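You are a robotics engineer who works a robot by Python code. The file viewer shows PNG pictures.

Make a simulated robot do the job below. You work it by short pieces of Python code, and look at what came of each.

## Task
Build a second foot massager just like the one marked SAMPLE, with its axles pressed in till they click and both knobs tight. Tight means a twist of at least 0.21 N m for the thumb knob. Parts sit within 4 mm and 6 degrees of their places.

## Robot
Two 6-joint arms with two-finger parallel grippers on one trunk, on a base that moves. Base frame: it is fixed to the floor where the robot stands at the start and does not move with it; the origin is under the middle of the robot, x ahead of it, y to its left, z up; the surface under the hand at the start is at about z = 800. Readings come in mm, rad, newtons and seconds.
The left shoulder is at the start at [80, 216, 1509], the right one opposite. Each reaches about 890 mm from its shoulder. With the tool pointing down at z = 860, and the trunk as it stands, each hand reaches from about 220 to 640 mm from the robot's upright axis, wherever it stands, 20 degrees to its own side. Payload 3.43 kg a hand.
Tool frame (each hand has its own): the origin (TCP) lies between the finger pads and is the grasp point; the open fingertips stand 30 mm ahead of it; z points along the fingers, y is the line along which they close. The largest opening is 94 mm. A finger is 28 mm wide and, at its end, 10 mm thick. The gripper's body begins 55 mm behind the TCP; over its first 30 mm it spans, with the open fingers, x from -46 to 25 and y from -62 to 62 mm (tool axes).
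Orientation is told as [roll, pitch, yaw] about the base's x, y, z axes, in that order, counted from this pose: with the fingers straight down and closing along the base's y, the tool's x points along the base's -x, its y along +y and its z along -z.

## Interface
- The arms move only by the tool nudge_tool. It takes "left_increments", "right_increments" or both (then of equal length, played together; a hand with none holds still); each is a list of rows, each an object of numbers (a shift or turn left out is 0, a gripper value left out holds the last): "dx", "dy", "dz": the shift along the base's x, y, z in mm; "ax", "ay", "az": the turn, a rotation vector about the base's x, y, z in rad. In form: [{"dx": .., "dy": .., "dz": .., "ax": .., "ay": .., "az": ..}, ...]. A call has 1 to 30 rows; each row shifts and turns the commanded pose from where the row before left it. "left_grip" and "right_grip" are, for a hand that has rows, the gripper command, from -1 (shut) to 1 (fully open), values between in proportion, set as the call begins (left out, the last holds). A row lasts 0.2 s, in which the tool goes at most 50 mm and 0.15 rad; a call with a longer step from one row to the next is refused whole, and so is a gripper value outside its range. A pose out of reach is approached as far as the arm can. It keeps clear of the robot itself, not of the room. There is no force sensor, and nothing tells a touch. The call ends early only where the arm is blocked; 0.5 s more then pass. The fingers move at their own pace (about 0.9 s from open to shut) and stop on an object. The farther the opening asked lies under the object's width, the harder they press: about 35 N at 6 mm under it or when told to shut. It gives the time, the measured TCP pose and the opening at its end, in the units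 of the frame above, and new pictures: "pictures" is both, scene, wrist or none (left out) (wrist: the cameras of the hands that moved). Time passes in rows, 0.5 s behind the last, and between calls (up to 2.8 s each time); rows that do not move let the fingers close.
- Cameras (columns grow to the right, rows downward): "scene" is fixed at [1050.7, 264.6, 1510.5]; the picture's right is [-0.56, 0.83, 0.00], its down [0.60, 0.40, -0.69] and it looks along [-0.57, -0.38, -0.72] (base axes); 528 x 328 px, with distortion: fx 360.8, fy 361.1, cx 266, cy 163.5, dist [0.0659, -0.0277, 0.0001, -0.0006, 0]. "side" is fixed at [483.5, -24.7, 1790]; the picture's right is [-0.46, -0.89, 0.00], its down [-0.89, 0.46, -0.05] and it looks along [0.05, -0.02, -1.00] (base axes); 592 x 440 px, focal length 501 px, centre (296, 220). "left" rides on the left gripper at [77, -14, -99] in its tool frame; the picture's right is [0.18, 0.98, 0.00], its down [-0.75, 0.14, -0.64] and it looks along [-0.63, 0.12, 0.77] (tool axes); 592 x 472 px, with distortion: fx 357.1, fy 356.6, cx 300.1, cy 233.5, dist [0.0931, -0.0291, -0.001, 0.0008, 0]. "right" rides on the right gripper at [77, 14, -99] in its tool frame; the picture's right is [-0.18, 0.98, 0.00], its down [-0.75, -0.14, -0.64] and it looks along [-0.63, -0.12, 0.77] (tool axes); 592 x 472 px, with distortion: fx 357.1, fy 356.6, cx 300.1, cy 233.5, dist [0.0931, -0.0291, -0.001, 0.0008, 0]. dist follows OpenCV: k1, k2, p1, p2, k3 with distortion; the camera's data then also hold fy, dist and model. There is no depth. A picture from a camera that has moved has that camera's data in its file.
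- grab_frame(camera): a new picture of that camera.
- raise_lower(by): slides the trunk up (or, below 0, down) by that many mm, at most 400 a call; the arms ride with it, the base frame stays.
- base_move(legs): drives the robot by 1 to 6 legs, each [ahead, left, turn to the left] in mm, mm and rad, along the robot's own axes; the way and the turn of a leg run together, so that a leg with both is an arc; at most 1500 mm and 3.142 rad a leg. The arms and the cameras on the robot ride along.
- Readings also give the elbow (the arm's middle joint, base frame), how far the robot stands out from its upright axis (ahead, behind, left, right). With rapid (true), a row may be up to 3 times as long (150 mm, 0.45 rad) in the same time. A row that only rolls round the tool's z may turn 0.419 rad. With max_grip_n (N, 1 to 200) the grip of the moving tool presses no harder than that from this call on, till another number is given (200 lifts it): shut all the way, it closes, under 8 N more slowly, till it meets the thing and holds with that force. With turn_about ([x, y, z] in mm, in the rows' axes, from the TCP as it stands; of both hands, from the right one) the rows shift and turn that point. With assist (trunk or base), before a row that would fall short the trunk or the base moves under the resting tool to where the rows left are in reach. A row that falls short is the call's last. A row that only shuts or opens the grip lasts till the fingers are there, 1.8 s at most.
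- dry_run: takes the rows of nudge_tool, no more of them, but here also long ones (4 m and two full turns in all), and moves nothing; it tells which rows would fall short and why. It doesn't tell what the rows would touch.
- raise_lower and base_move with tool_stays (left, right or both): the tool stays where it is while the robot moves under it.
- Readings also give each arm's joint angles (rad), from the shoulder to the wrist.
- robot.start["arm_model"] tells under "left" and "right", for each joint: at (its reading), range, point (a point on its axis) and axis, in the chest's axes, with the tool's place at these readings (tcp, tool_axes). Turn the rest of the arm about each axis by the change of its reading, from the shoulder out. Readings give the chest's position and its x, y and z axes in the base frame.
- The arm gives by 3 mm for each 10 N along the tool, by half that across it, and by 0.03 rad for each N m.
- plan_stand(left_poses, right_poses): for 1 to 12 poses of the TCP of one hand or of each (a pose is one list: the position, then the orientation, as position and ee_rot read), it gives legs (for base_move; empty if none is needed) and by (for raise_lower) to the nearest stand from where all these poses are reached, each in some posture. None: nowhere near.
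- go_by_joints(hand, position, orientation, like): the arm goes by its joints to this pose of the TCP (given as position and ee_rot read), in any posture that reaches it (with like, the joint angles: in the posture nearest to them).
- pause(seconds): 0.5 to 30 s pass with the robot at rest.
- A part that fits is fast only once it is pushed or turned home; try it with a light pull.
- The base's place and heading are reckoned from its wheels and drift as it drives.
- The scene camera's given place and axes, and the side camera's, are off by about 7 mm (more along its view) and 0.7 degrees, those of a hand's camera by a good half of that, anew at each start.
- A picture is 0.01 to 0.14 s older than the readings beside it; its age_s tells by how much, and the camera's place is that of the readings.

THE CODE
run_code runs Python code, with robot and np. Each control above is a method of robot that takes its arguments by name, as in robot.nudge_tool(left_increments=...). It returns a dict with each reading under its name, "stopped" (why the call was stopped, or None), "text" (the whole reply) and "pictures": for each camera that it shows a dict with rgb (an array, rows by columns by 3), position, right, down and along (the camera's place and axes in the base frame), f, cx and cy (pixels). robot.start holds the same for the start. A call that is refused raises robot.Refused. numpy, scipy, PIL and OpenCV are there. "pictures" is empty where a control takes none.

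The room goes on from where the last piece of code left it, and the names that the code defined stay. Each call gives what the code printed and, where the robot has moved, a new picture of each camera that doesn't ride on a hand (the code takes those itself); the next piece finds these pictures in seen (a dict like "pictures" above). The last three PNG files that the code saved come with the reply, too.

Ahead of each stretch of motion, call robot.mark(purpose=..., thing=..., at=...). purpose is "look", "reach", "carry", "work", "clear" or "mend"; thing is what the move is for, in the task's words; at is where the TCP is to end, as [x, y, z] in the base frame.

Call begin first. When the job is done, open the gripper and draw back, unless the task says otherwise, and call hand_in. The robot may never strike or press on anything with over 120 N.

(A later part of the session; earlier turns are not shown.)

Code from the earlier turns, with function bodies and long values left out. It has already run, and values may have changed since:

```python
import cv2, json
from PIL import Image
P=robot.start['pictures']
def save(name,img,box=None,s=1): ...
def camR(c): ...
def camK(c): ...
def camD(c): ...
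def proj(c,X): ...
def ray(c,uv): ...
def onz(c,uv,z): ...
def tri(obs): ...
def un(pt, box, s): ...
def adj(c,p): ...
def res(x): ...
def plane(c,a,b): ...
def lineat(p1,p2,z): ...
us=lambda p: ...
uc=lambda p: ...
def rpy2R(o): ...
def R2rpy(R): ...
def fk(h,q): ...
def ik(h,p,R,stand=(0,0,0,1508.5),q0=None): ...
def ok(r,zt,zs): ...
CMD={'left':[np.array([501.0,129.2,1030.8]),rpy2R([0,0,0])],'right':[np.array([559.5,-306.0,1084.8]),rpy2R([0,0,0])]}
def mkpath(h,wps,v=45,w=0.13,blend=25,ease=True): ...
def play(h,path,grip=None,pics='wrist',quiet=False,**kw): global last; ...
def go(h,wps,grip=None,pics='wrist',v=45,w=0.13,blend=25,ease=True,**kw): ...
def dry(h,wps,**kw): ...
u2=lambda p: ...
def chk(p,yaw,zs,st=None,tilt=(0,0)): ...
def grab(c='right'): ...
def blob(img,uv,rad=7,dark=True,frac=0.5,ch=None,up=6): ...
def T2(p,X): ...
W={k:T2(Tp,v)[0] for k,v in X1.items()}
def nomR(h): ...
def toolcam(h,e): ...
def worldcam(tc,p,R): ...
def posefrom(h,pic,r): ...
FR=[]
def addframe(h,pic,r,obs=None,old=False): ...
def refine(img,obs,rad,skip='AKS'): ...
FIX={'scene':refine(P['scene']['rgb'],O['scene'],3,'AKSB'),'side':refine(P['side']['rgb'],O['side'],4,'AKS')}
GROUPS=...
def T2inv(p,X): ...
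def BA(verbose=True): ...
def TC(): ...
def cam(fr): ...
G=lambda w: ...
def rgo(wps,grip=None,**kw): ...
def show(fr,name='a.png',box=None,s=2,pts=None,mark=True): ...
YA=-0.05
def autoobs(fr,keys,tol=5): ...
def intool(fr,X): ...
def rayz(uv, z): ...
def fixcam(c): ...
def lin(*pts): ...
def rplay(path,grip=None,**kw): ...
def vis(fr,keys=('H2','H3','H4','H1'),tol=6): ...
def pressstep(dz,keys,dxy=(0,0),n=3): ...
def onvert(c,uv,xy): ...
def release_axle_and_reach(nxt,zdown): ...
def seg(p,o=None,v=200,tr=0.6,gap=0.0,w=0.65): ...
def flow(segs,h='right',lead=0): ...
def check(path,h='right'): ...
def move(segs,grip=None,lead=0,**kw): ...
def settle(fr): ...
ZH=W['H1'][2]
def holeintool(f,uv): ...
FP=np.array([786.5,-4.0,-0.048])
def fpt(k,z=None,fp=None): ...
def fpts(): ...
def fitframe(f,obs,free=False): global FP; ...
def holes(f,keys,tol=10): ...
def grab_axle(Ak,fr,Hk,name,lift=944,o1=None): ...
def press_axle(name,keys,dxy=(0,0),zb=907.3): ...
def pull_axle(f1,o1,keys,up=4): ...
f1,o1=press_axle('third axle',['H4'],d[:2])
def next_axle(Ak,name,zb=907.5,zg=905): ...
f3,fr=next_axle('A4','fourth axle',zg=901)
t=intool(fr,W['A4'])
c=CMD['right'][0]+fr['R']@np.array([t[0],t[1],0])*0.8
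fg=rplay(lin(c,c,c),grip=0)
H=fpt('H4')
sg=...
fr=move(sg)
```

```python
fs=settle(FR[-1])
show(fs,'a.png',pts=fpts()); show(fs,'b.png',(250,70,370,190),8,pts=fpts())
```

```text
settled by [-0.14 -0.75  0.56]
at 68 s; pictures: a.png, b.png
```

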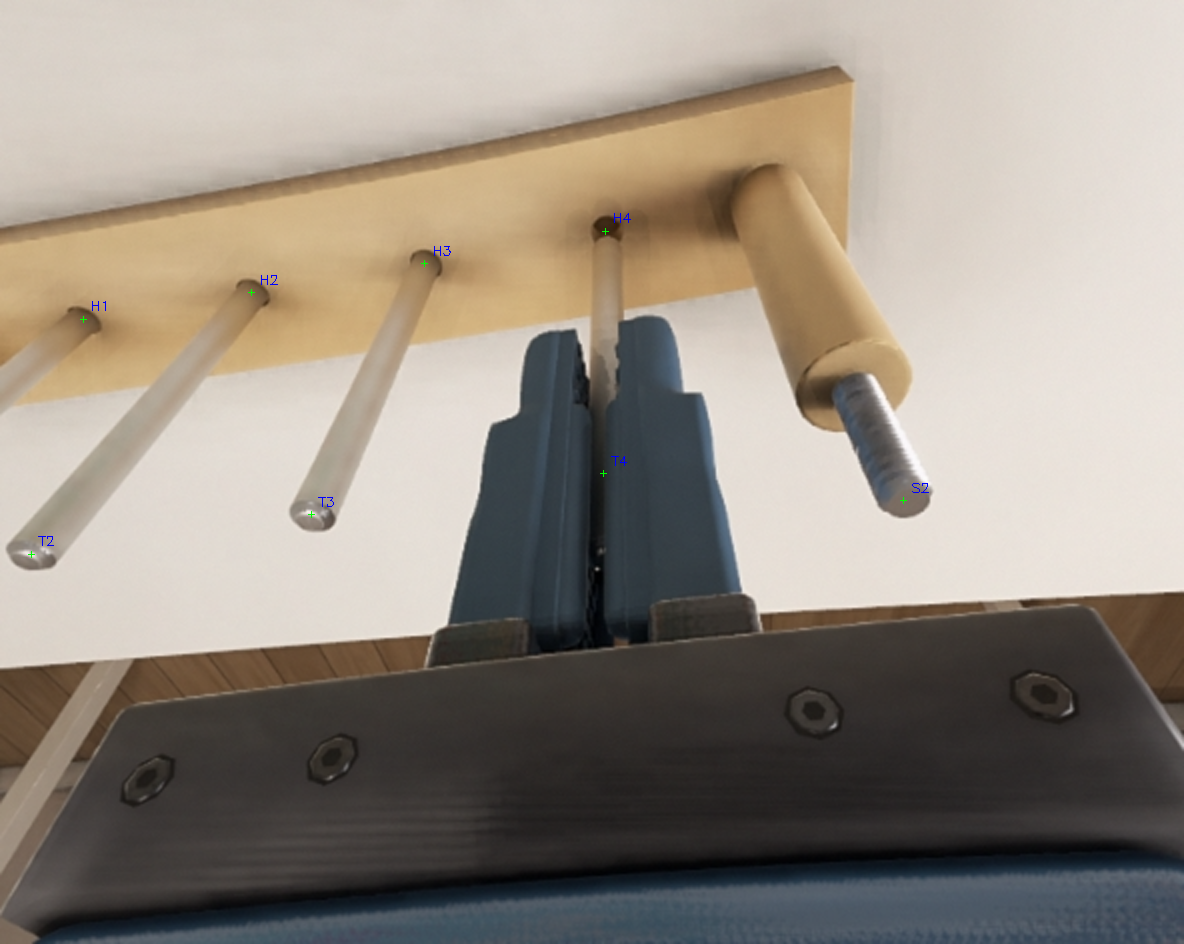

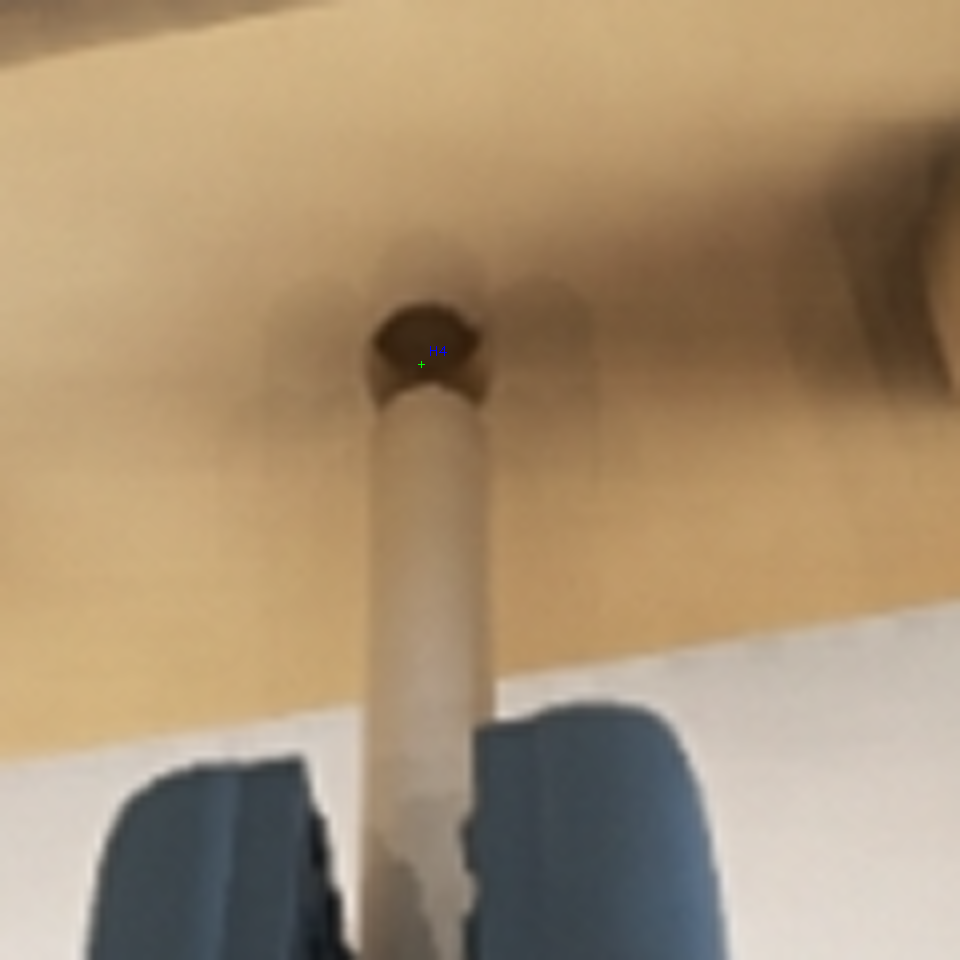

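```python
h=holeintool(fs,un((428,366),(250,70),8)); t=rayz(un((430,436),(250,70),8),95.5); print(h,t)
d=fs['R']@np.array([h[0]-(t[0]-0.13)/2,h[1]-t[1],0]); print(d)
f1,o1=press_axle('fourth axle',[],d[:2],zb=903)
if f1['p'][2]<905: f2=pull_axle(f1,{},[],up=5.5)
else: show(f1,'a.png')
```

```text
[  1.68  -0.01 104.7 ] [ 0.47 -0.08 95.5 ]
[-1.5   0.16 -0.01]
t 69.8 n 10 cmd [790.21  77.14 895.5 ] err [ 1.99 -0.04  6.4 ] roterr mrad [-2.25 -4.89 -3.  ] w 7.3 chest z 1398.8 
pressed [791.44  78.72 903.19] [-0.0025, -0.0001, 1.0]
t 70.9 n 4 cmd [790.21  77.14 908.69] err [ 1.29  1.66 -2.89] roterr mrad [ 5.84 -3.3  -2.99] w 7.4 chest z 1398.6 
pulled [0.14 0.42 2.38] picture shift {}
at 71 s; pictures: scene, side, a.png
```

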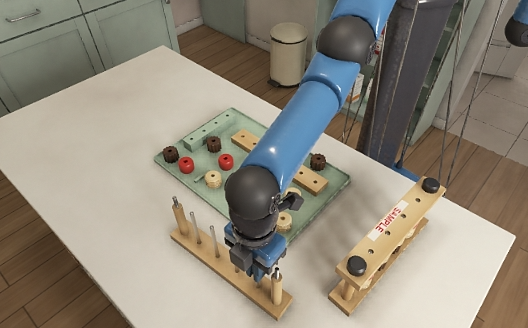

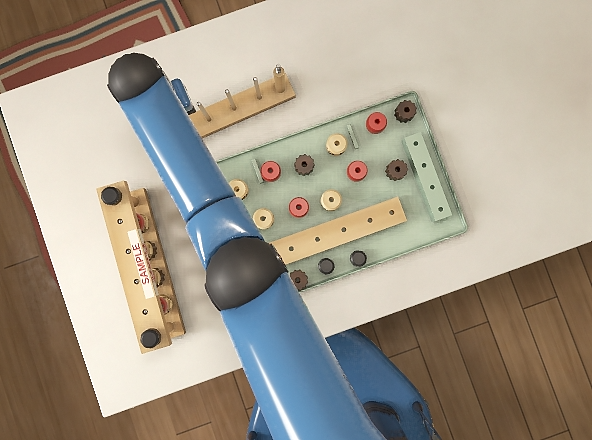

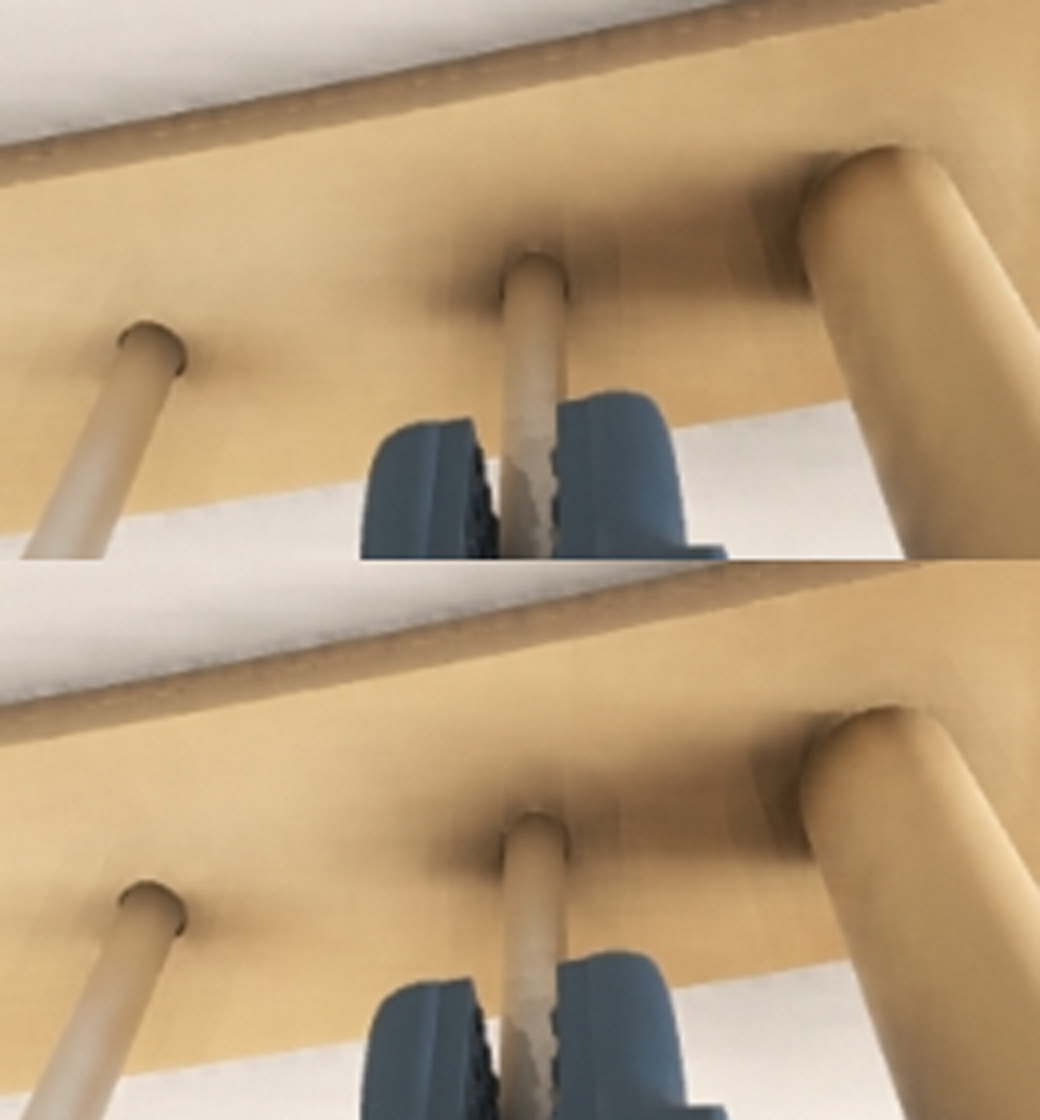

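```python
cd=fixcam('side'); cs=fixcam('scene'); u3=lambda p:un(p,(80,50),3); u4=lambda p:un(p,(140,80),4)
print('ridge',tri([(cd,u3((829,294))),(cs,u4((268,373)))]), tri([(cam(FR[3]),u2((824,350))),(cam(FR[2]),u2((778,246)))]))
TRAY=onz(cd,[u3(p) for p in [(388,343),(1010,120),(1166,543),(537,770)]],811)[:,:2]
RID=[onz(cd,[u3(p) for p in q],812)[:,:2] for q in ([(810,224),(829,296)],[(522,327),(545,400)])]
RAIL=onz(cd,[u3(p) for p in [(525,597),(954,440),(980,512),(549,668)]],822)[:,:2]
print(TRAY,RID,RAIL,np.linalg.norm(RAIL[0]-RAIL[3]),np.linalg.norm(RAIL[0]-RAIL[1]))
fA=[f for f in FR if 'A4' in f['obs']][-1]; cA=cam(fA)
ct=onz(cA,u2((866,252)),W['R0'][2])[0]; print('rail corner',ct,onvert(cA,u2((850,226)),ct),'width',np.linalg.norm(ct-onz(cA,u2((845,412)),W['R0'][2])[0]))
hc=onz(cA,[u2((524,236)),u2((668,220))],833); print(hc,onvert(cA,u2((663,177)),hc[1]))
ax=(W['A1']-W['A4'])[:2]; ax/=np.linalg.norm(ax); HOLD=np.array([hc[0,:2],hc[1,:2],hc[1,:2]+ax*178,hc[0,:2]+ax*178])
def poly(Pn,closed=True):
    Pn=np.array(Pn); Q=np.r_[Pn,Pn[:1]] if closed else Pn
    return np.concatenate([np.linspace(a,b,int(np.linalg.norm(b-a))+2) for a,b in zip(Q[:-1],Q[1:])])
circ=lambda c,r:c[:2]+r*np.c_[np.cos(np.linspace(0,6.28,60)),np.sin(np.linspace(0,6.28,60))]
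ORDER=[('Cd',4,0),('Rd',4,1),('Bd',4,2),('Bc',3,0),('Cc',3,1),('Rc',3,2),('Bb',2,0),('Cb',2,1),('Rb',2,2),('Ca',1,0),('Ra',1,1),('Ba',1,2)]
def clear(c,yaw,pts,op=54,th=11):
    d=pts-c[:2]; x=np.abs(d@[np.cos(yaw),np.sin(yaw)]); y=np.abs(d@[-np.sin(yaw),np.cos(yaw)])
    dx=x-14; dy=np.maximum(y-(op/2+th),19-y)
    return np.min(np.where((dx>0)|(dy>0),np.hypot(np.maximum(dx,0),np.maximum(dy,0)),np.maximum(dx,dy)))
for i,(k,_,_) in enumerate(ORDER):
    hi=np.concatenate([poly(RAIL),poly(HOLD),circ(W['K1'],17),circ(W['K2'],17)]+[circ(W[j],21) for j,_,_ in ORDER[i+1:]])
    lo=np.concatenate([poly(TRAY),poly(RID[0],False),poly(RID[1],False)])
    print(k,W[k].round(),[(y,int(clear(W[k],y,hi)),int(clear(W[k],y,lo))) for y in (0,.3,.6,.9,1.2,1.5,1.8,2.1)])
```

```text
ridge (array([ 611.27, -213.55,  799.26]), [array([ 0.7, -1.3]), array([1.1, 0.2])]) (array([ 658.28, -213.73,  805.15]), [array([ 0.3, -0.1]), array([-0.2,  0.1])])
[[ 709.64   64.71]
 [ 657.66 -368.31]
 [ 363.65 -330.64]
 [ 416.06  101.41]] [array([[ 655.07, -218.65],
       [ 606.86, -208.11]]), array([[679.27, -18.76],
       [629.35, -10.77]])] [[ 519.51   57.56]
 [ 485.63 -235.76]
 [ 436.63 -229.39]
 [ 471.75   64.07]] 48.203050886962366 295.26485627368015
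rail corner [ 437.02 -229.6   822.17] [ 436.95 -229.48  805.89] width 49.19252801014456
[[ 408.9  -309.12  833.  ]
 [ 412.93 -275.91  833.  ]] [ 412.93 -275.44  804.87]
Cd [638.  37. 833.] [(0, 14, -2), (0.3, 12, -2), (0.6, 14, 0), (0.9, 21, 4), (1.2, 17, 13), (1.5, 14, 20), (1.8, 16, 10), (2.1, 14, 2)]
Rd [642. -37. 833.] [(0, 5, -6), (0.3, 7, -9), (0.6, 16, -9), (0.9, 26, -1), (1.2, 29, 6), (1.5, 28, 6), (1.8, 22, -2), (2.1, 12, -7)]
Bd [430.  10. 833.] [(0, 5, 5), (0.3, 3, -2), (0.6, 0, -7), (0.9, -2, -9), (1.2, -3, -7), (1.5, -3, -5), (1.8, -3, -8), (2.1, -2, -9)]
Bc [ 623. -101.  833.] [(0, 15, 48), (0.3, 14, 38), (0.6, 14, 30), (0.9, 21, 26), (1.2, 22, 26), (1.5, 23, 27), (1.8, 26, 25), (2.1, 24, 27)]
Cc [565.  17. 833.] [(0, 12, 25), (0.3, 10, 24), (0.6, 14, 27), (0.9, 9, 30), (1.2, 9, 32), (1.5, 10, 29), (1.8, 8, 33), (2.1, 10, 31)]
Rc [554. -54. 833.] [(0, 3, 61), (0.3, 4, 71), (0.6, 11, 73), (0.9, 7, 66), (1.2, 6, 56), (1.5, 8, 48), (1.8, 6, 46), (2.1, 7, 49)]
Bb [ 533. -256.  833.] [(0, -5, 55), (0.3, -5, 54), (0.6, -3, 57), (0.9, 1, 63), (1.2, 10, 59), (1.5, 11, 50), (1.8, 7, 47), (2.1, 0, 49)]
Cb [ 538. -116.  833.] [(0, 14, 76), (0.3, 10, 73), (0.6, 3, 76), (0.9, 0, 74), (1.2, -1, 75), (1.5, 0, 81), (1.8, -1, 91), (2.1, 0, 99)]
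Rb [ 566. -187.  833.] [(0, 29, 26), (0.3, 31, 18), (0.6, 24, 7), (0.9, 14, 6), (1.2, 5, 7), (1.5, 4, 5), (1.8, 6, 15), (2.1, 3, 24)]
Ca [ 631. -176.  833.] [(0, 29, -2), (0.3, 27, -2), (0.6, 28, 0), (0.9, 35, 7), (1.2, 46, 9), (1.5, 53, 11), (1.8, 52, 9), (2.1, 43, 2)]
Ra [ 634. -264.  833.] [(0, 2, 8), (0.3, 0, 7), (0.6, 5, 0), (0.9, 16, -2), (1.2, 23, -3), (1.5, 21, -2), (1.8, 14, -3), (2.1, 15, -1)]
Ba [ 629. -325.  833.] [(0, 24, 0), (0.3, 14, 0), (0.6, 6, 0), (0.9, 2, -4), (1.2, 1, -5), (1.5, 3, -4), (1.8, 1, -4), (2.1, 3, -3)]
at 71 s; pictures: none, as the robot has not moved
```

```python
c=CMD['right'][0].copy(); c[2]=903.8
robot.mark(purpose='clear',thing='fourth axle',at=[c[0]-70,c[1],945])
f3=rplay(lin(c,c,c),grip=22)
f4=move([seg((c[0]-70,c[1]+2,945),v=140,tr=.5)])
k='Cd'; X=W[k]
robot.mark(purpose='reach',thing='cream roller',at=[X[0],X[1],844])
r=robot.raise_lower(by=-18); CMD['right'][0][2]-=18; print(r['right_position'],r['chest position'])
YP=1.525
fr=move([seg((X[0],X[1],885),(0,0,1.5),tr=.5,gap=0.5,w=.72),seg((X[0],X[1],845),v=70,tr=.4)],grip=56)
show(f4,'a.png',pts=fpts()); show(fr,'b.png')
```

```text
t 71.9 n 3 cmd [790.21  77.14 903.8 ] err [ 0.19  0.96 -0.7 ] roterr mrad [ 1.   -0.05 -3.  ] w 22.0 chest z 1398.6 
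t 73.5 n 6 cmd [720.21  79.14 945.  ] err [-0.41  0.16 -1.9 ] roterr mrad [ 0.9  -2.05 -3.  ] w 22.0 chest z 1398.6 
[719.5, 78.8, 925.6] [-26.4, 116.9, 1384.0]
t 78.0 n 17 cmd [637.99  36.82 845.  ] err [-1.29  1.48 17.3 ] roterr mrad [ -5.97 -40.67  -3.94] w 54.9 chest z 1384.3
at 78 s; pictures: scene, side, a.png, b.png
```

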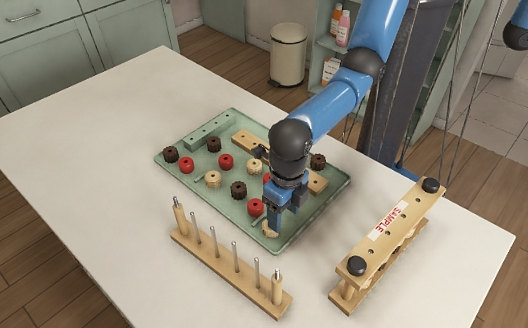

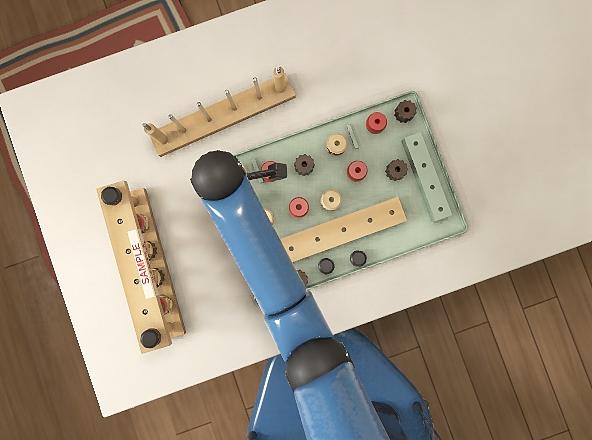

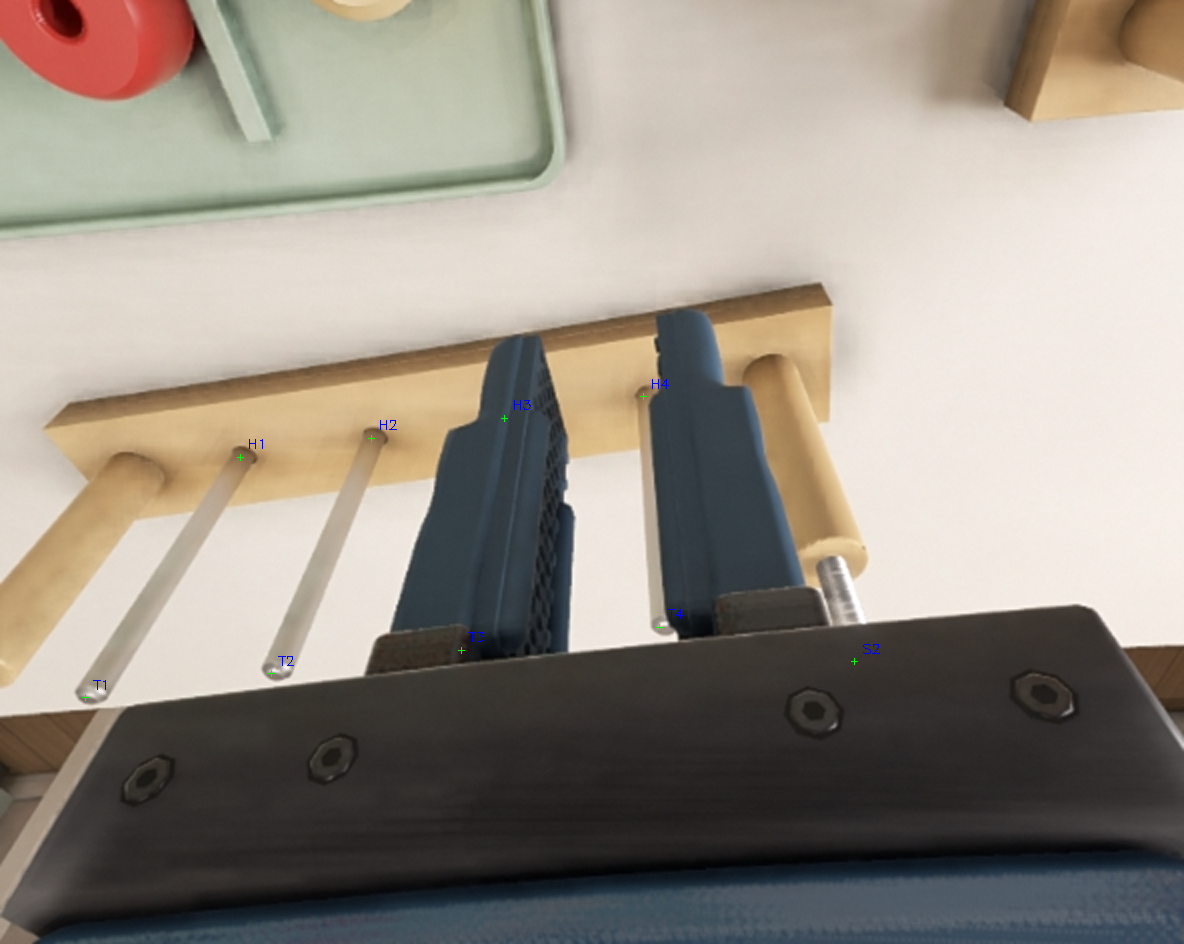

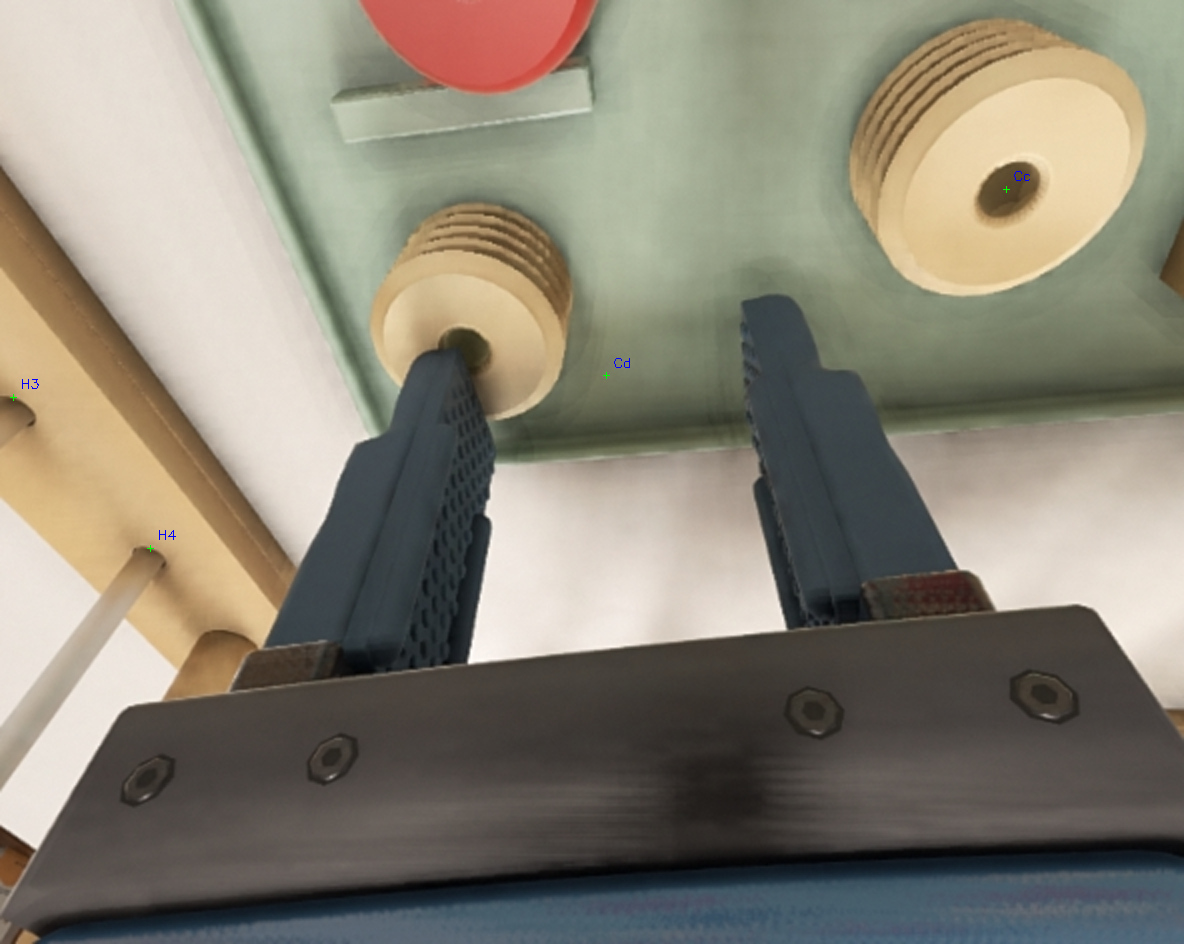

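```python
print(last['text'])
pts={str(i):np.r_[p,W['Cd'][2]] for i,p in enumerate(circ(W['Cd'],19)[::5])}
pts.update({'r%d'%i:np.r_[p,W['Rd'][2]] for i,p in enumerate(circ(W['Rd'],17)[::5])})
show(f4,'a.png',(0,0,300,150),4,pts=pts)
print(onz(cam(fr),u2((465,350)),833.5))
sv=[CMD['right'][0].copy(),CMD['right'][1].copy()]
CMD['right']=[np.array([720.21,79.14,927]),rpy2R([0,0,YA])]
for p,R in flow([seg((X[0],X[1],885),(0,0,1.5),tr=.5,gap=0.5,w=.72),seg((X[0],X[1],845),v=70,tr=.4)]): print(p,R2rpy(R))
CMD['right']=sv
save('b.png',np.concatenate([P['scene']['rgb'][170:270,220:330],seen['scene']['rgb'][170:270,220:330]],1),None,6)
```

```text
t: 78.0
left_position: [-231.0, 597.9, 880.1]
left_ee_rot: [0.0, -0.009, 0.13]
left_gripper_width: 93.9
left_joint angles: [1.073, -0.161, 0.0, 2.053, 0.003, -1.892, -1.773]
left_elbow: [-124.1, 303.1, 1021.2]
right_position: [636.7, 38.3, 862.3]
right_ee_rot: [-0.041, 0.003, 1.496]
right_gripper_width: 54.9
right_joint angles: [0.81, 0.262, 0.0, 1.485, -0.005, -1.714, -1.478]
right_elbow: [315.3, 33.8, 1045.6]
right joints allow a turn about the tool's z of: [4.363, -1.396]
trunk travel left (down, up): [-714.0, 126.0]
robot x, y, heading: [-26.6, 115.3, 0.831]
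stands out: [442.0, 379.0, 536.0, 596.0]
chest position: [-36.2, 116.5, 1384.3]
chest axes: [[0.676, 0.7369, 0.0035], [-0.7369, 0.676, -0.0048], [-0.0059, 0.0007, 1.0]]
[[664.49  24.57 833.5 ]]
[718.6   78.31 926.18] [ 0.    0.   -0.02]
[714.11  76.   923.89] [0.   0.   0.06]
[707.02  72.35 920.26] [0.  0.  0.2]
[699.44  68.45 916.39] [0.   0.   0.34]
[691.85  64.55 912.52] [0.   0.   0.48]
[684.27  60.64 908.64] [0.   0.   0.63]
[676.69  56.74 904.77] [0.   0.   0.77]
[669.11  52.84 900.9 ] [0.   0.   0.91]
[661.53  48.94 897.03] [0.   0.   1.06]
[653.95  45.04 893.15] [0.  0.  1.2]
[646.44  41.17 889.32] [0.   0.   1.34]
[640.91  38.33 886.49] [0.   0.   1.44]
[638.25  36.96 882.21] [0.  0.  1.5]
[637.99  36.82 872.59] [0.  0.  1.5]
[637.99  36.82 858.8 ] [0.  0.  1.5]
[637.99  36.82 848.62] [0.  0.  1.5]
[637.99  36.82 845.  ] [0.  0.  1.5]
at 78 s; pictures: a.png, b.png
```

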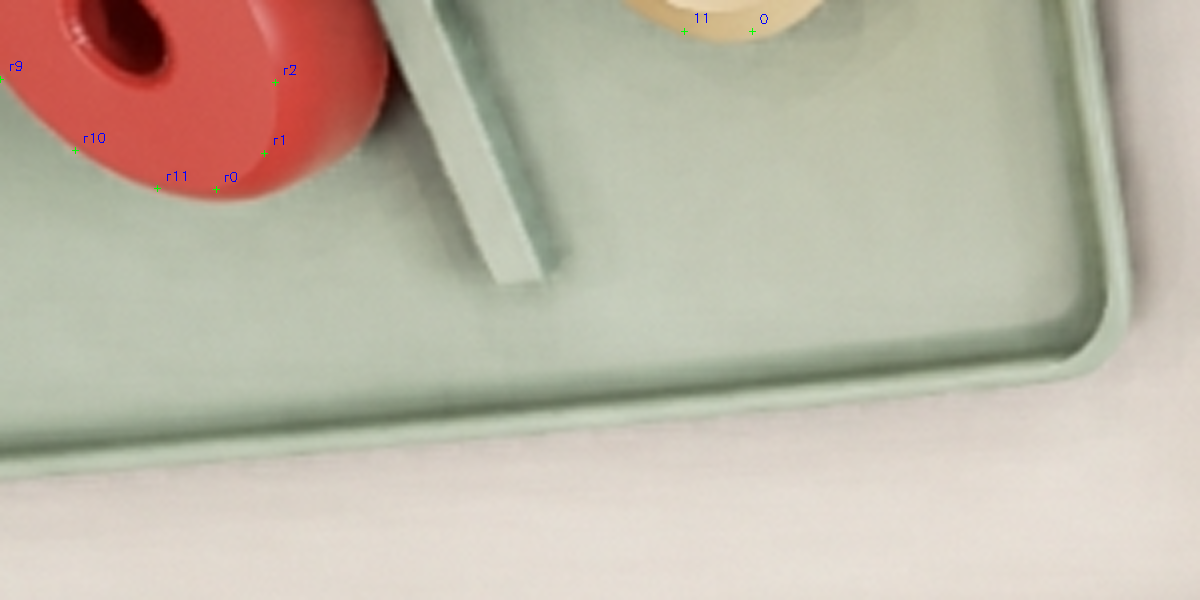

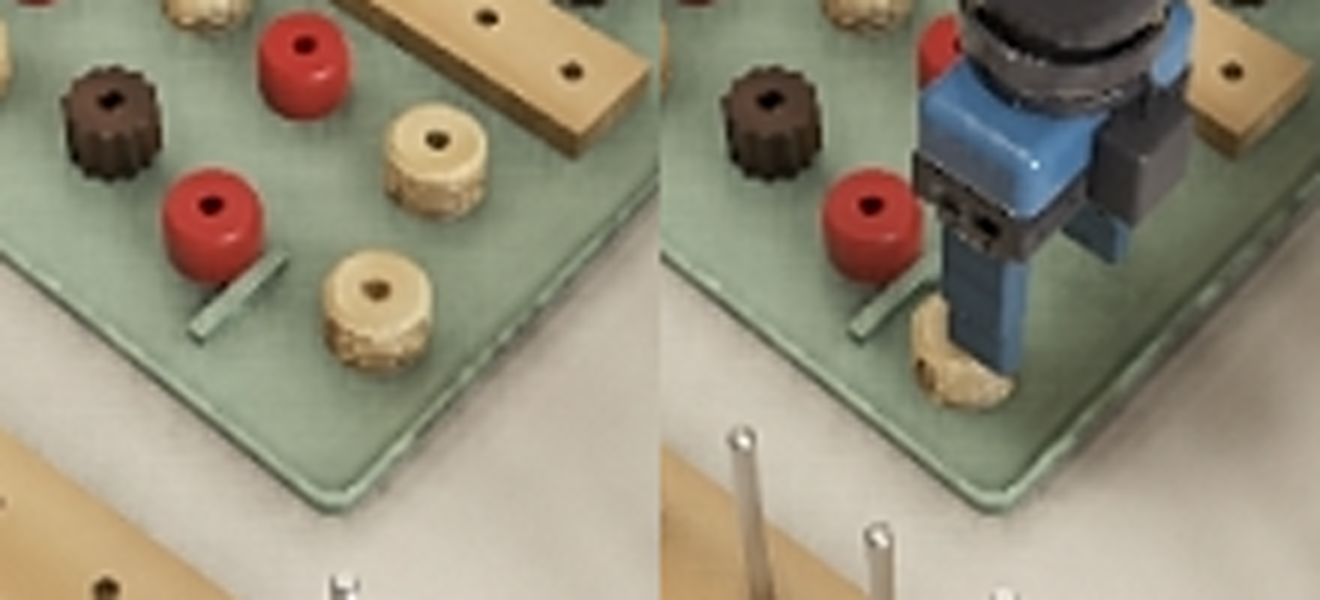

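```python
W['Cd']=np.array([664.5,24.6,833.5])
for f_ in FR: f_['obs'].pop('Cd',None)
for c_ in FIX: FIX[c_].pop('Cd',None)
GROUPS[2].remove('Cd')
X=W['Cd']; c=CMD['right'][0].copy()
robot.mark(purpose='mend',thing='cream roller: lift off and centre over it',at=[X[0],X[1],876])
fr=move([seg((c[0],c[1],876),v=60,tr=.3,gap=0.8),seg((X[0],X[1],876),v=70,tr=.4)],grip=54)
show(fr,'a.png')
```

```text
t 80.1 n 8 cmd [664.5  24.6 876. ] err [-0.7  0.8 -1.9] roterr mrad [ 0.36  4.99 -2.  ] w 54.0 chest z 1384.2
at 80 s; pictures: scene, side, a.png
```

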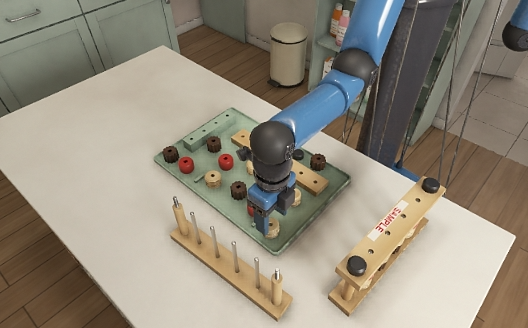

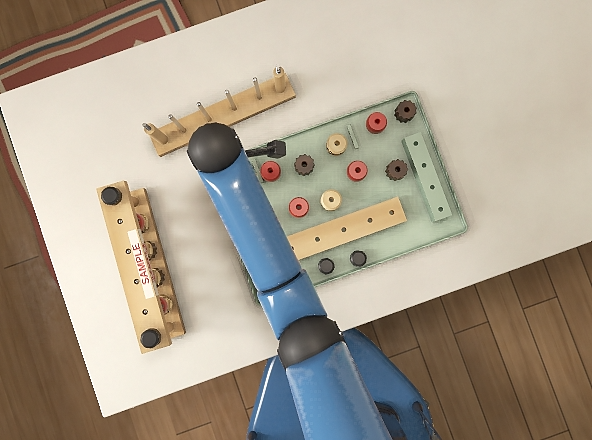

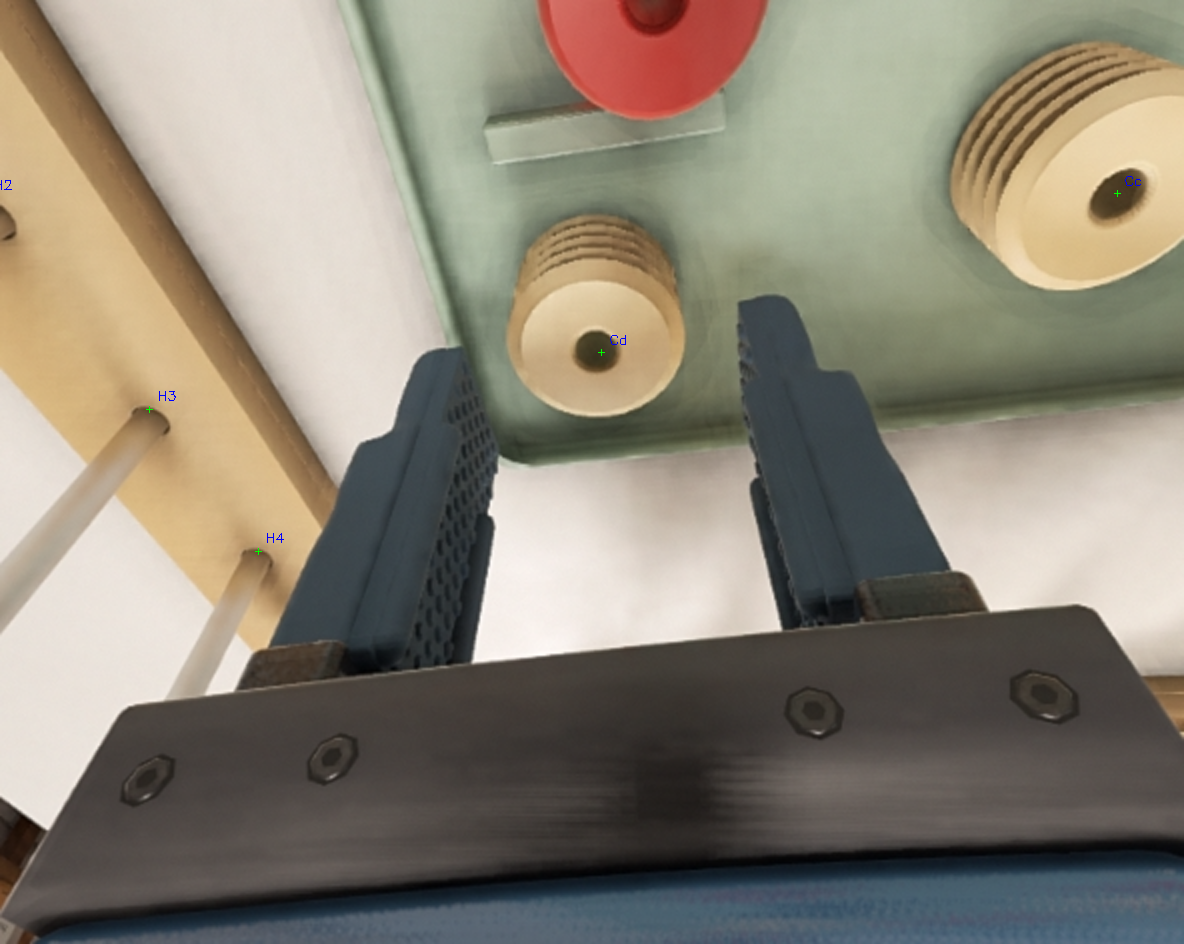

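```python
n1,d1=plane(cam(fr),u2((560,463)),u2((740,449))); n2,d2=plane(cam(f4),u2((549,0)),u2((565,140)))
print('rim',np.linalg.solve([n1,n2,[1,0,0]],[d1,d2,670]))
print('ridge',tri([(cam(fr),u2((494,164))),(cam(f4),u2((272,139)))]))
autoobs(fr,['Cc'])
BA()
def findhole(f,k,tol=12):
    c=cam(f); X=W[k]; dep=(X-c['position'])@c['along']; u=proj(c,X)[0]; rad=int(357*8.5/dep+2)
    b=blob(f['rgb'],u,rad,frac=.6)
    if b is None: return None
    b=blob(f['rgb'],b[0],rad,frac=.6)
    if b is None or np.linalg.norm(b[0]-u)>tol or not 8<max(b[1][:2])*dep/357<14: print('no hole',b); return None
    return b[0]
ZR=W['Cc'][2]; print(ZR)
u=findhole(fr,'Cd'); X=onz(cam(fr),u,ZR)[0]; print(X,intool(fr,X),fr['p']-fr['cmd'])
```

```text
rim [670.    75.53 808.11]
ridge (array([679.43, -12.68, 811.69]), [array([-2.3,  0.6]), array([-0.7, -1.9])])
Cc [0.4 1.1] [ 8.  12.9]; 
rms 0.45 right mount [ 3.97 -0.01  2.29  5.27  1.73 -4.55] sd [0.35 0.19 1.19 1.08 1.6  0.98] g [ 13.46  29.21  23.82 -63.02  39.05  21.45   0.05]
outliers []
833.4640005520396
[665.61  23.83 833.46] [ 0.74 -2.59 41.09] [-1.21  0.15 -1.43]
at 80 s; pictures: none, as the robot has not moved
```

```python
NAME={'C':'cream roller','R':'red roller','B':'brown roller'}
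def descend_grip(k,fr,X=None):
    if X is None:
        u=findhole(fr,k); X=onz(cam(fr),u,ZR)[0]
    print('roller seen at',X,'shift',X-W[k])
    e=fr['p']-fr['cmd']; c=np.array([X[0]-e[0],X[1]-e[1],ZR+10.5-np.clip(e[2],-2,-1)])
    robot.mark(purpose='reach',thing=NAME[k[0]],at=[X[0],X[1],844])
    f=move([seg(c,v=70,tr=.3)],quiet=True)
    assert f['p'][2]<ZR+13.5,('not down',f['p'])
    fg=rplay(lin(c),grip=0)
    return f,fg
def carry_roller(k,n,via=None):
    c=CMD['right'][0].copy(); T=fpt('T%d'%n)
    robot.mark(purpose='carry',thing=NAME[k[0]],at=[T[0],T[1],890])
    sg=[seg((c[0],c[1],890),v=140,tr=.4,gap=0.3)]
    if via is not None: sg+=via
    sg+=[seg((T[0]-65,T[1]+3,976),(0,0,YP),v=190,tr=.6,gap=0.45,w=.7),seg((T[0],T[1],970),v=130,tr=.6)]
    return move(sg)
f,fg=descend_grip('Cd',fr,X)
fr=carry_roller('Cd',4)
show(fg,'b.png',(200,100,420,300),4,mark=False)
```

```text
roller seen at [665.61  23.83 833.46] shift [ 1.11 -0.77 -0.04]
t 82.3 n 1 cmd [666.82  23.68 845.39] err [-1.02  1.02 -2.29] roterr mrad [ 0.36  4.99 -2.  ] w 38.0 chest z 1384.2 
t 85.2 n 12 cmd [791.22  76.98 970.  ] err [ 0.28  0.92 -0.1 ] roterr mrad [-3.04 -0.86 -4.  ] w 38.0 chest z 1384.2
at 85 s; pictures: scene, side, b.png
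```

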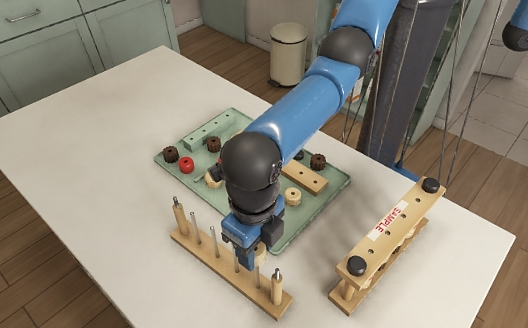

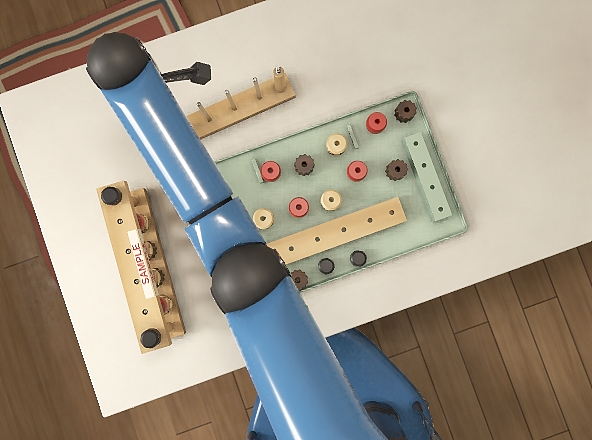

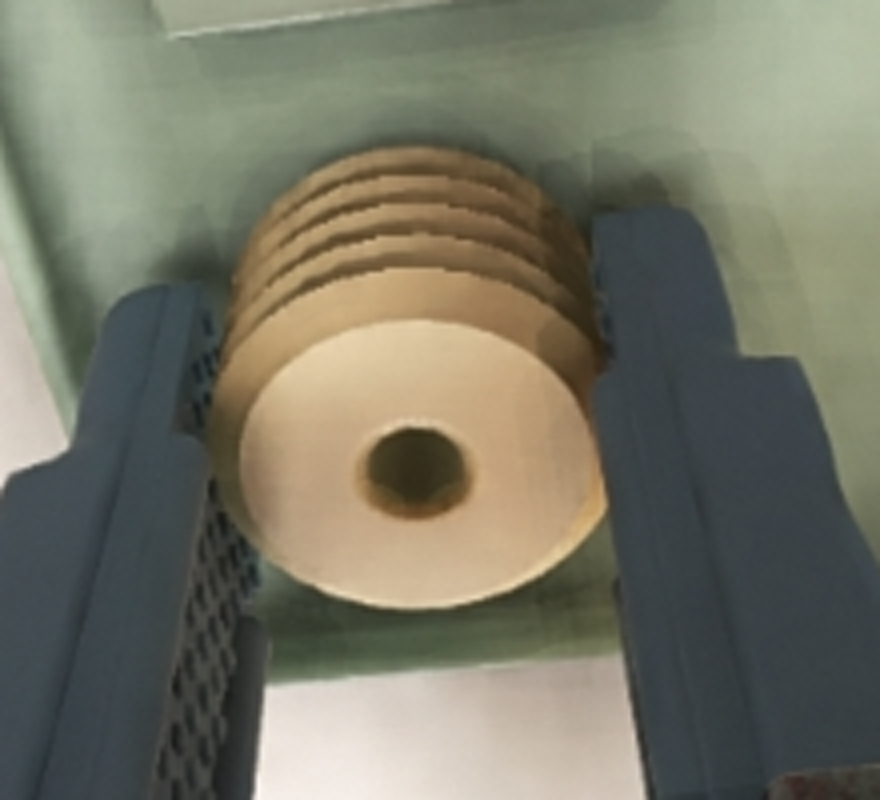

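```python
fs=settle(fr)
show(fs,'a.png',pts=fpts())
save('b.png',seen['scene']['rgb'],(200,170,320,328),6)
```

```text
settled by [0.86 0.31 0.77]
at 85 s; pictures: a.png, b.png
```

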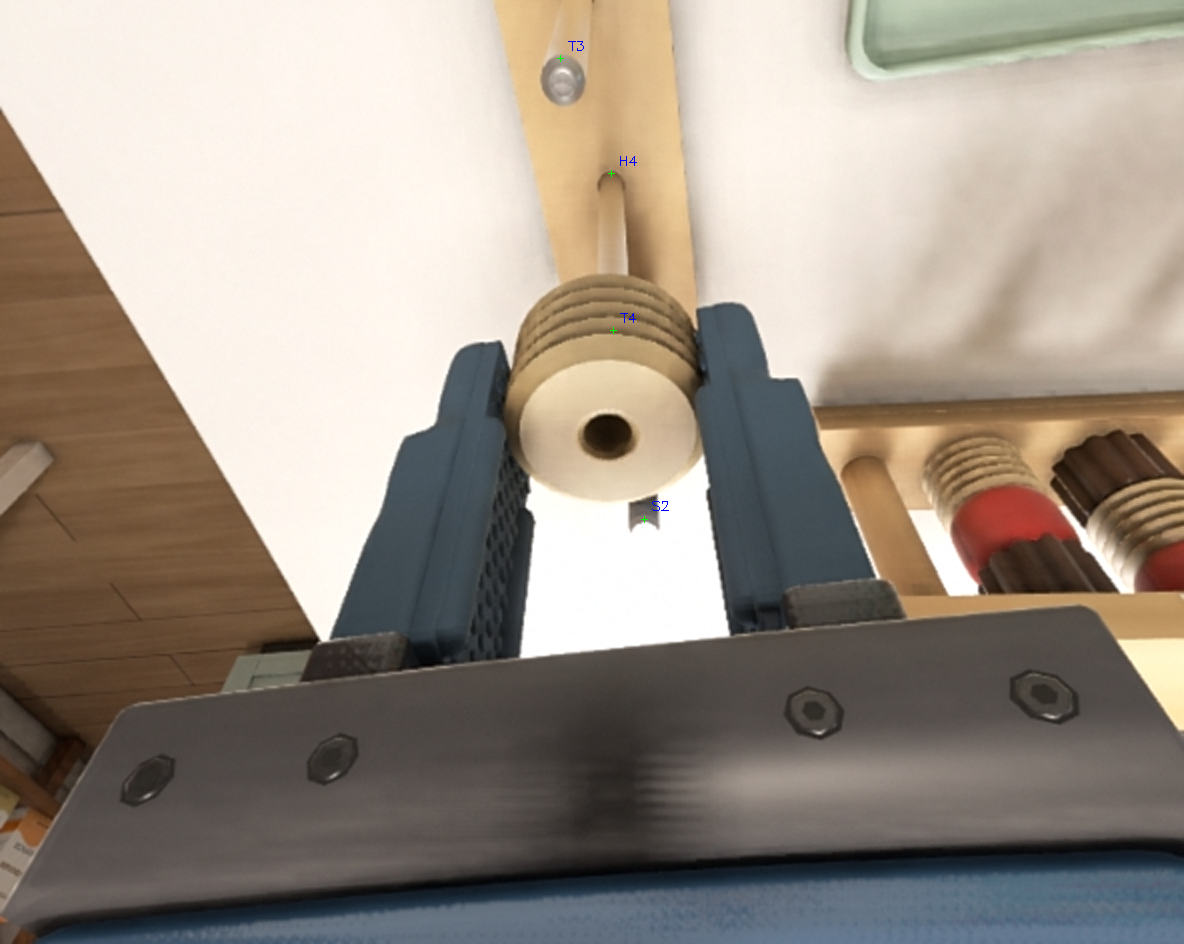

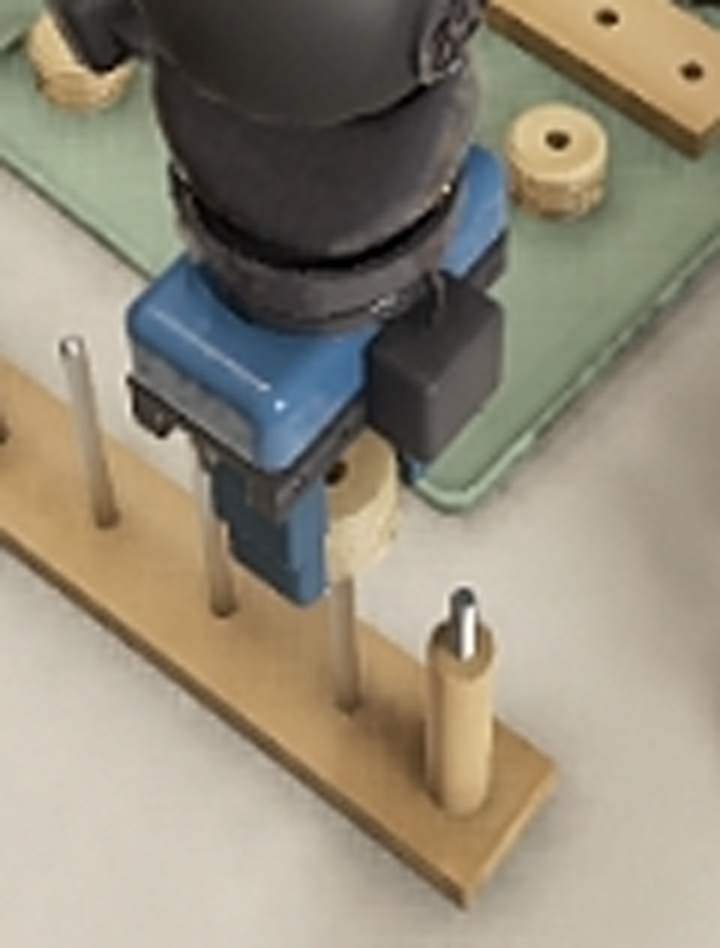

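```python
from scipy.ndimage import map_coordinates,gaussian_filter
def edgescore(f,X,r,img=None,ang=None):
    c=cam(f); a=np.linspace(0,2*np.pi,48,endpoint=False) if ang is None else ang; e=np.c_[np.cos(a),np.sin(a),0*a]
    dep=(X-c['position'])@c['along']; dl=0.9*dep/357
    u1=proj(c,X+e*(r-dl)); u2_=proj(c,X+e*(r+dl))
    g=lambda u:np.stack([map_coordinates(img[...,k],[u[:,1],u[:,0]],order=1,mode='nearest') for k in range(3)],1)
    return np.mean(np.sqrt(np.linalg.norm(g(u1)-g(u2_),axis=1)))
def findcircle(f,X,r,R=6,ang=None):
    img=f['rgb'].astype(np.float32); best=np.array(X,float)
    for st,n in ((0.6,int(R/.6)),(0.15,4)):
        cand=[best+[i*st,j*st,0] for i in range(-n,n+1) for j in range(-n,n+1)]
        sc_=[edgescore(f,x,r,img,ang) for x in cand]; best=cand[int(np.argmax(sc_))]
    return best,max(sc_)
def drawcirc(f,im,box,s,X,r,col=(0,255,0)):
    a=np.linspace(0,6.283,24); u=(proj(cam(f),X+r*np.c_[np.cos(a),np.sin(a),0*a])-box[:2]+.5)*s-.5
    for p in u: cv2.circle(im,(int(round(p[0])),int(round(p[1]))),1,col,-1)
def align_roller(f,n,zr,name='a.png'):
    """returns the base-frame xy shift that puts the bore over axle n"""
    global FP
    nb='T%d'%(n-1) if n>1 else 'S1'; X=fpt(nb); X[2]-=1.8 if n>1 else 0.8
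    Y,sc_=findcircle(f,X,4.0); FP=FP+np.r_[(Y-X)[:2],0]
    B0=f['p']+f['R']@[0,0,zr]; u=proj(cam(f),B0)[0]; b=blob(f['rgb'],u,22,frac=.7); b=blob(f['rgb'],b[0],20,frac=.7)
    Bt=rayz(b[0],zr); B=f['p']+f['R']@(Bt+[0,0,28]); T=fpt('T%d'%n)
    print('frame shift',(Y-X)[:2],'score',round(sc_,1),'bore in tool',Bt,'size',(np.array(b[1][:2])*138/357).round(1),'need',(T-B))
    box=(230,0,380,290); im=show(f,None,box,4,pts=fpts()); drawcirc(f,im,box,4,Y,4); drawcirc(f,im,box,4,f['p']+f['R']@Bt,5.3,(255,0,255)); drawcirc(f,im,box,4,fpt('H%d'%n),4.6); Image.fromarray(im).save(name)
    return T-B
zr=fg['p'][2]-ZR; print(zr)
d=align_roller(fs,4,zr)
```

```text
10.294989144655574
frame shift [0.6  3.75] score 8.5 bore in tool [ 0.24 -0.19 10.29] size [ 9.  10.9] need [ -0.92   2.74 -10.02]
at 85 s; pictures: a.png
```

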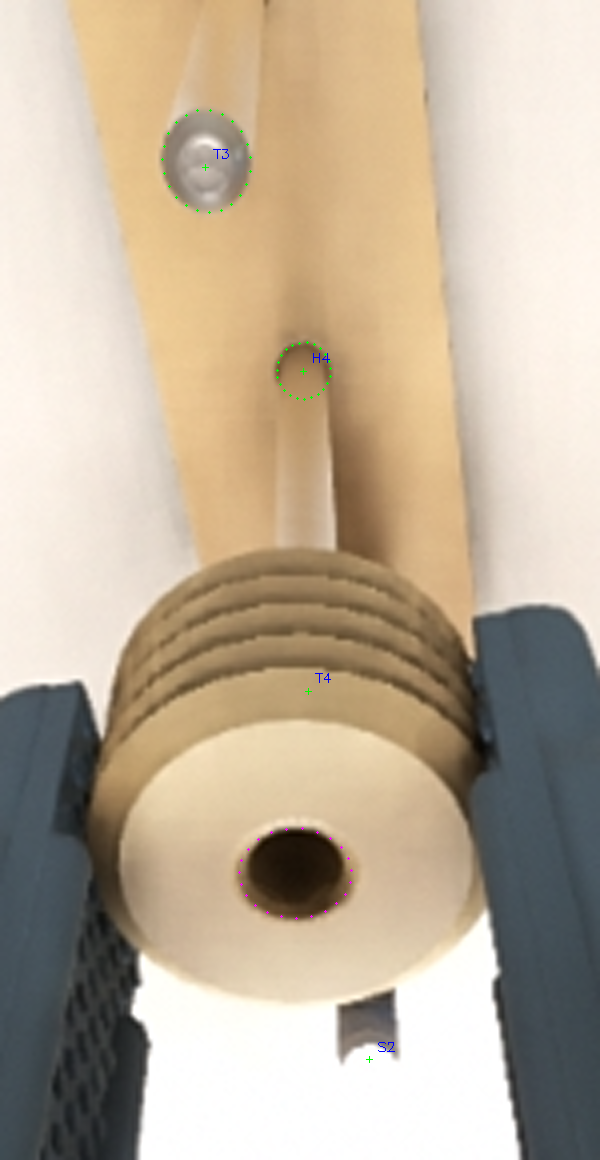

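```python
def thread(d,level,zr=10.5):
    c=CMD['right'][0]+[d[0],d[1],0]; z0=c[2]+d[2]      # command height at which the roller meets the axle's top
    f1=move([seg((c[0],c[1],z0+4),v=25,tr=.3,gap=.4),seg((c[0],c[1],z0-9),v=25,tr=.2)])
    e=f1['p']-f1['cmd']
    if e[2]>2.5: show(f1,'a.png',pts=fpts()); raise RuntimeError('not threaded %s'%e)
    zend=max(887,ZH+28*(level+1)+zr+2.5)
    f2=move([seg((c[0],c[1],zend),v=90,tr=.3)])
    assert (f2['p']-f2['cmd'])[2]<3.5,'stuck on the axle'
    return f2
def release(k,w=54):
    c=CMD['right'][0].copy(); robot.mark(purpose='clear',thing=NAME[k[0]],at=[c[0],c[1],962])
    return rplay(lin(c),grip=w,quiet=True)
f2=thread(d,0,zr)
f3=release('Cd')
show(f2,'a.png',mark=False); show(f3,'b.png',mark=False)
```

```text
t 86.7 n 6 cmd [790.29  79.73 950.98] err [-0.79  0.37  0.22] roterr mrad [-3.04 -0.86 -4.  ] w 38.0 chest z 1384.2 
t 88.2 n 5 cmd [790.29  79.73 887.  ] err [-0.19 -0.93  0.1 ] roterr mrad [-3.04 -0.86 -4.  ] w 38.0 chest z 1384.2
at 89 s; pictures: scene, side, a.png, b.png
```

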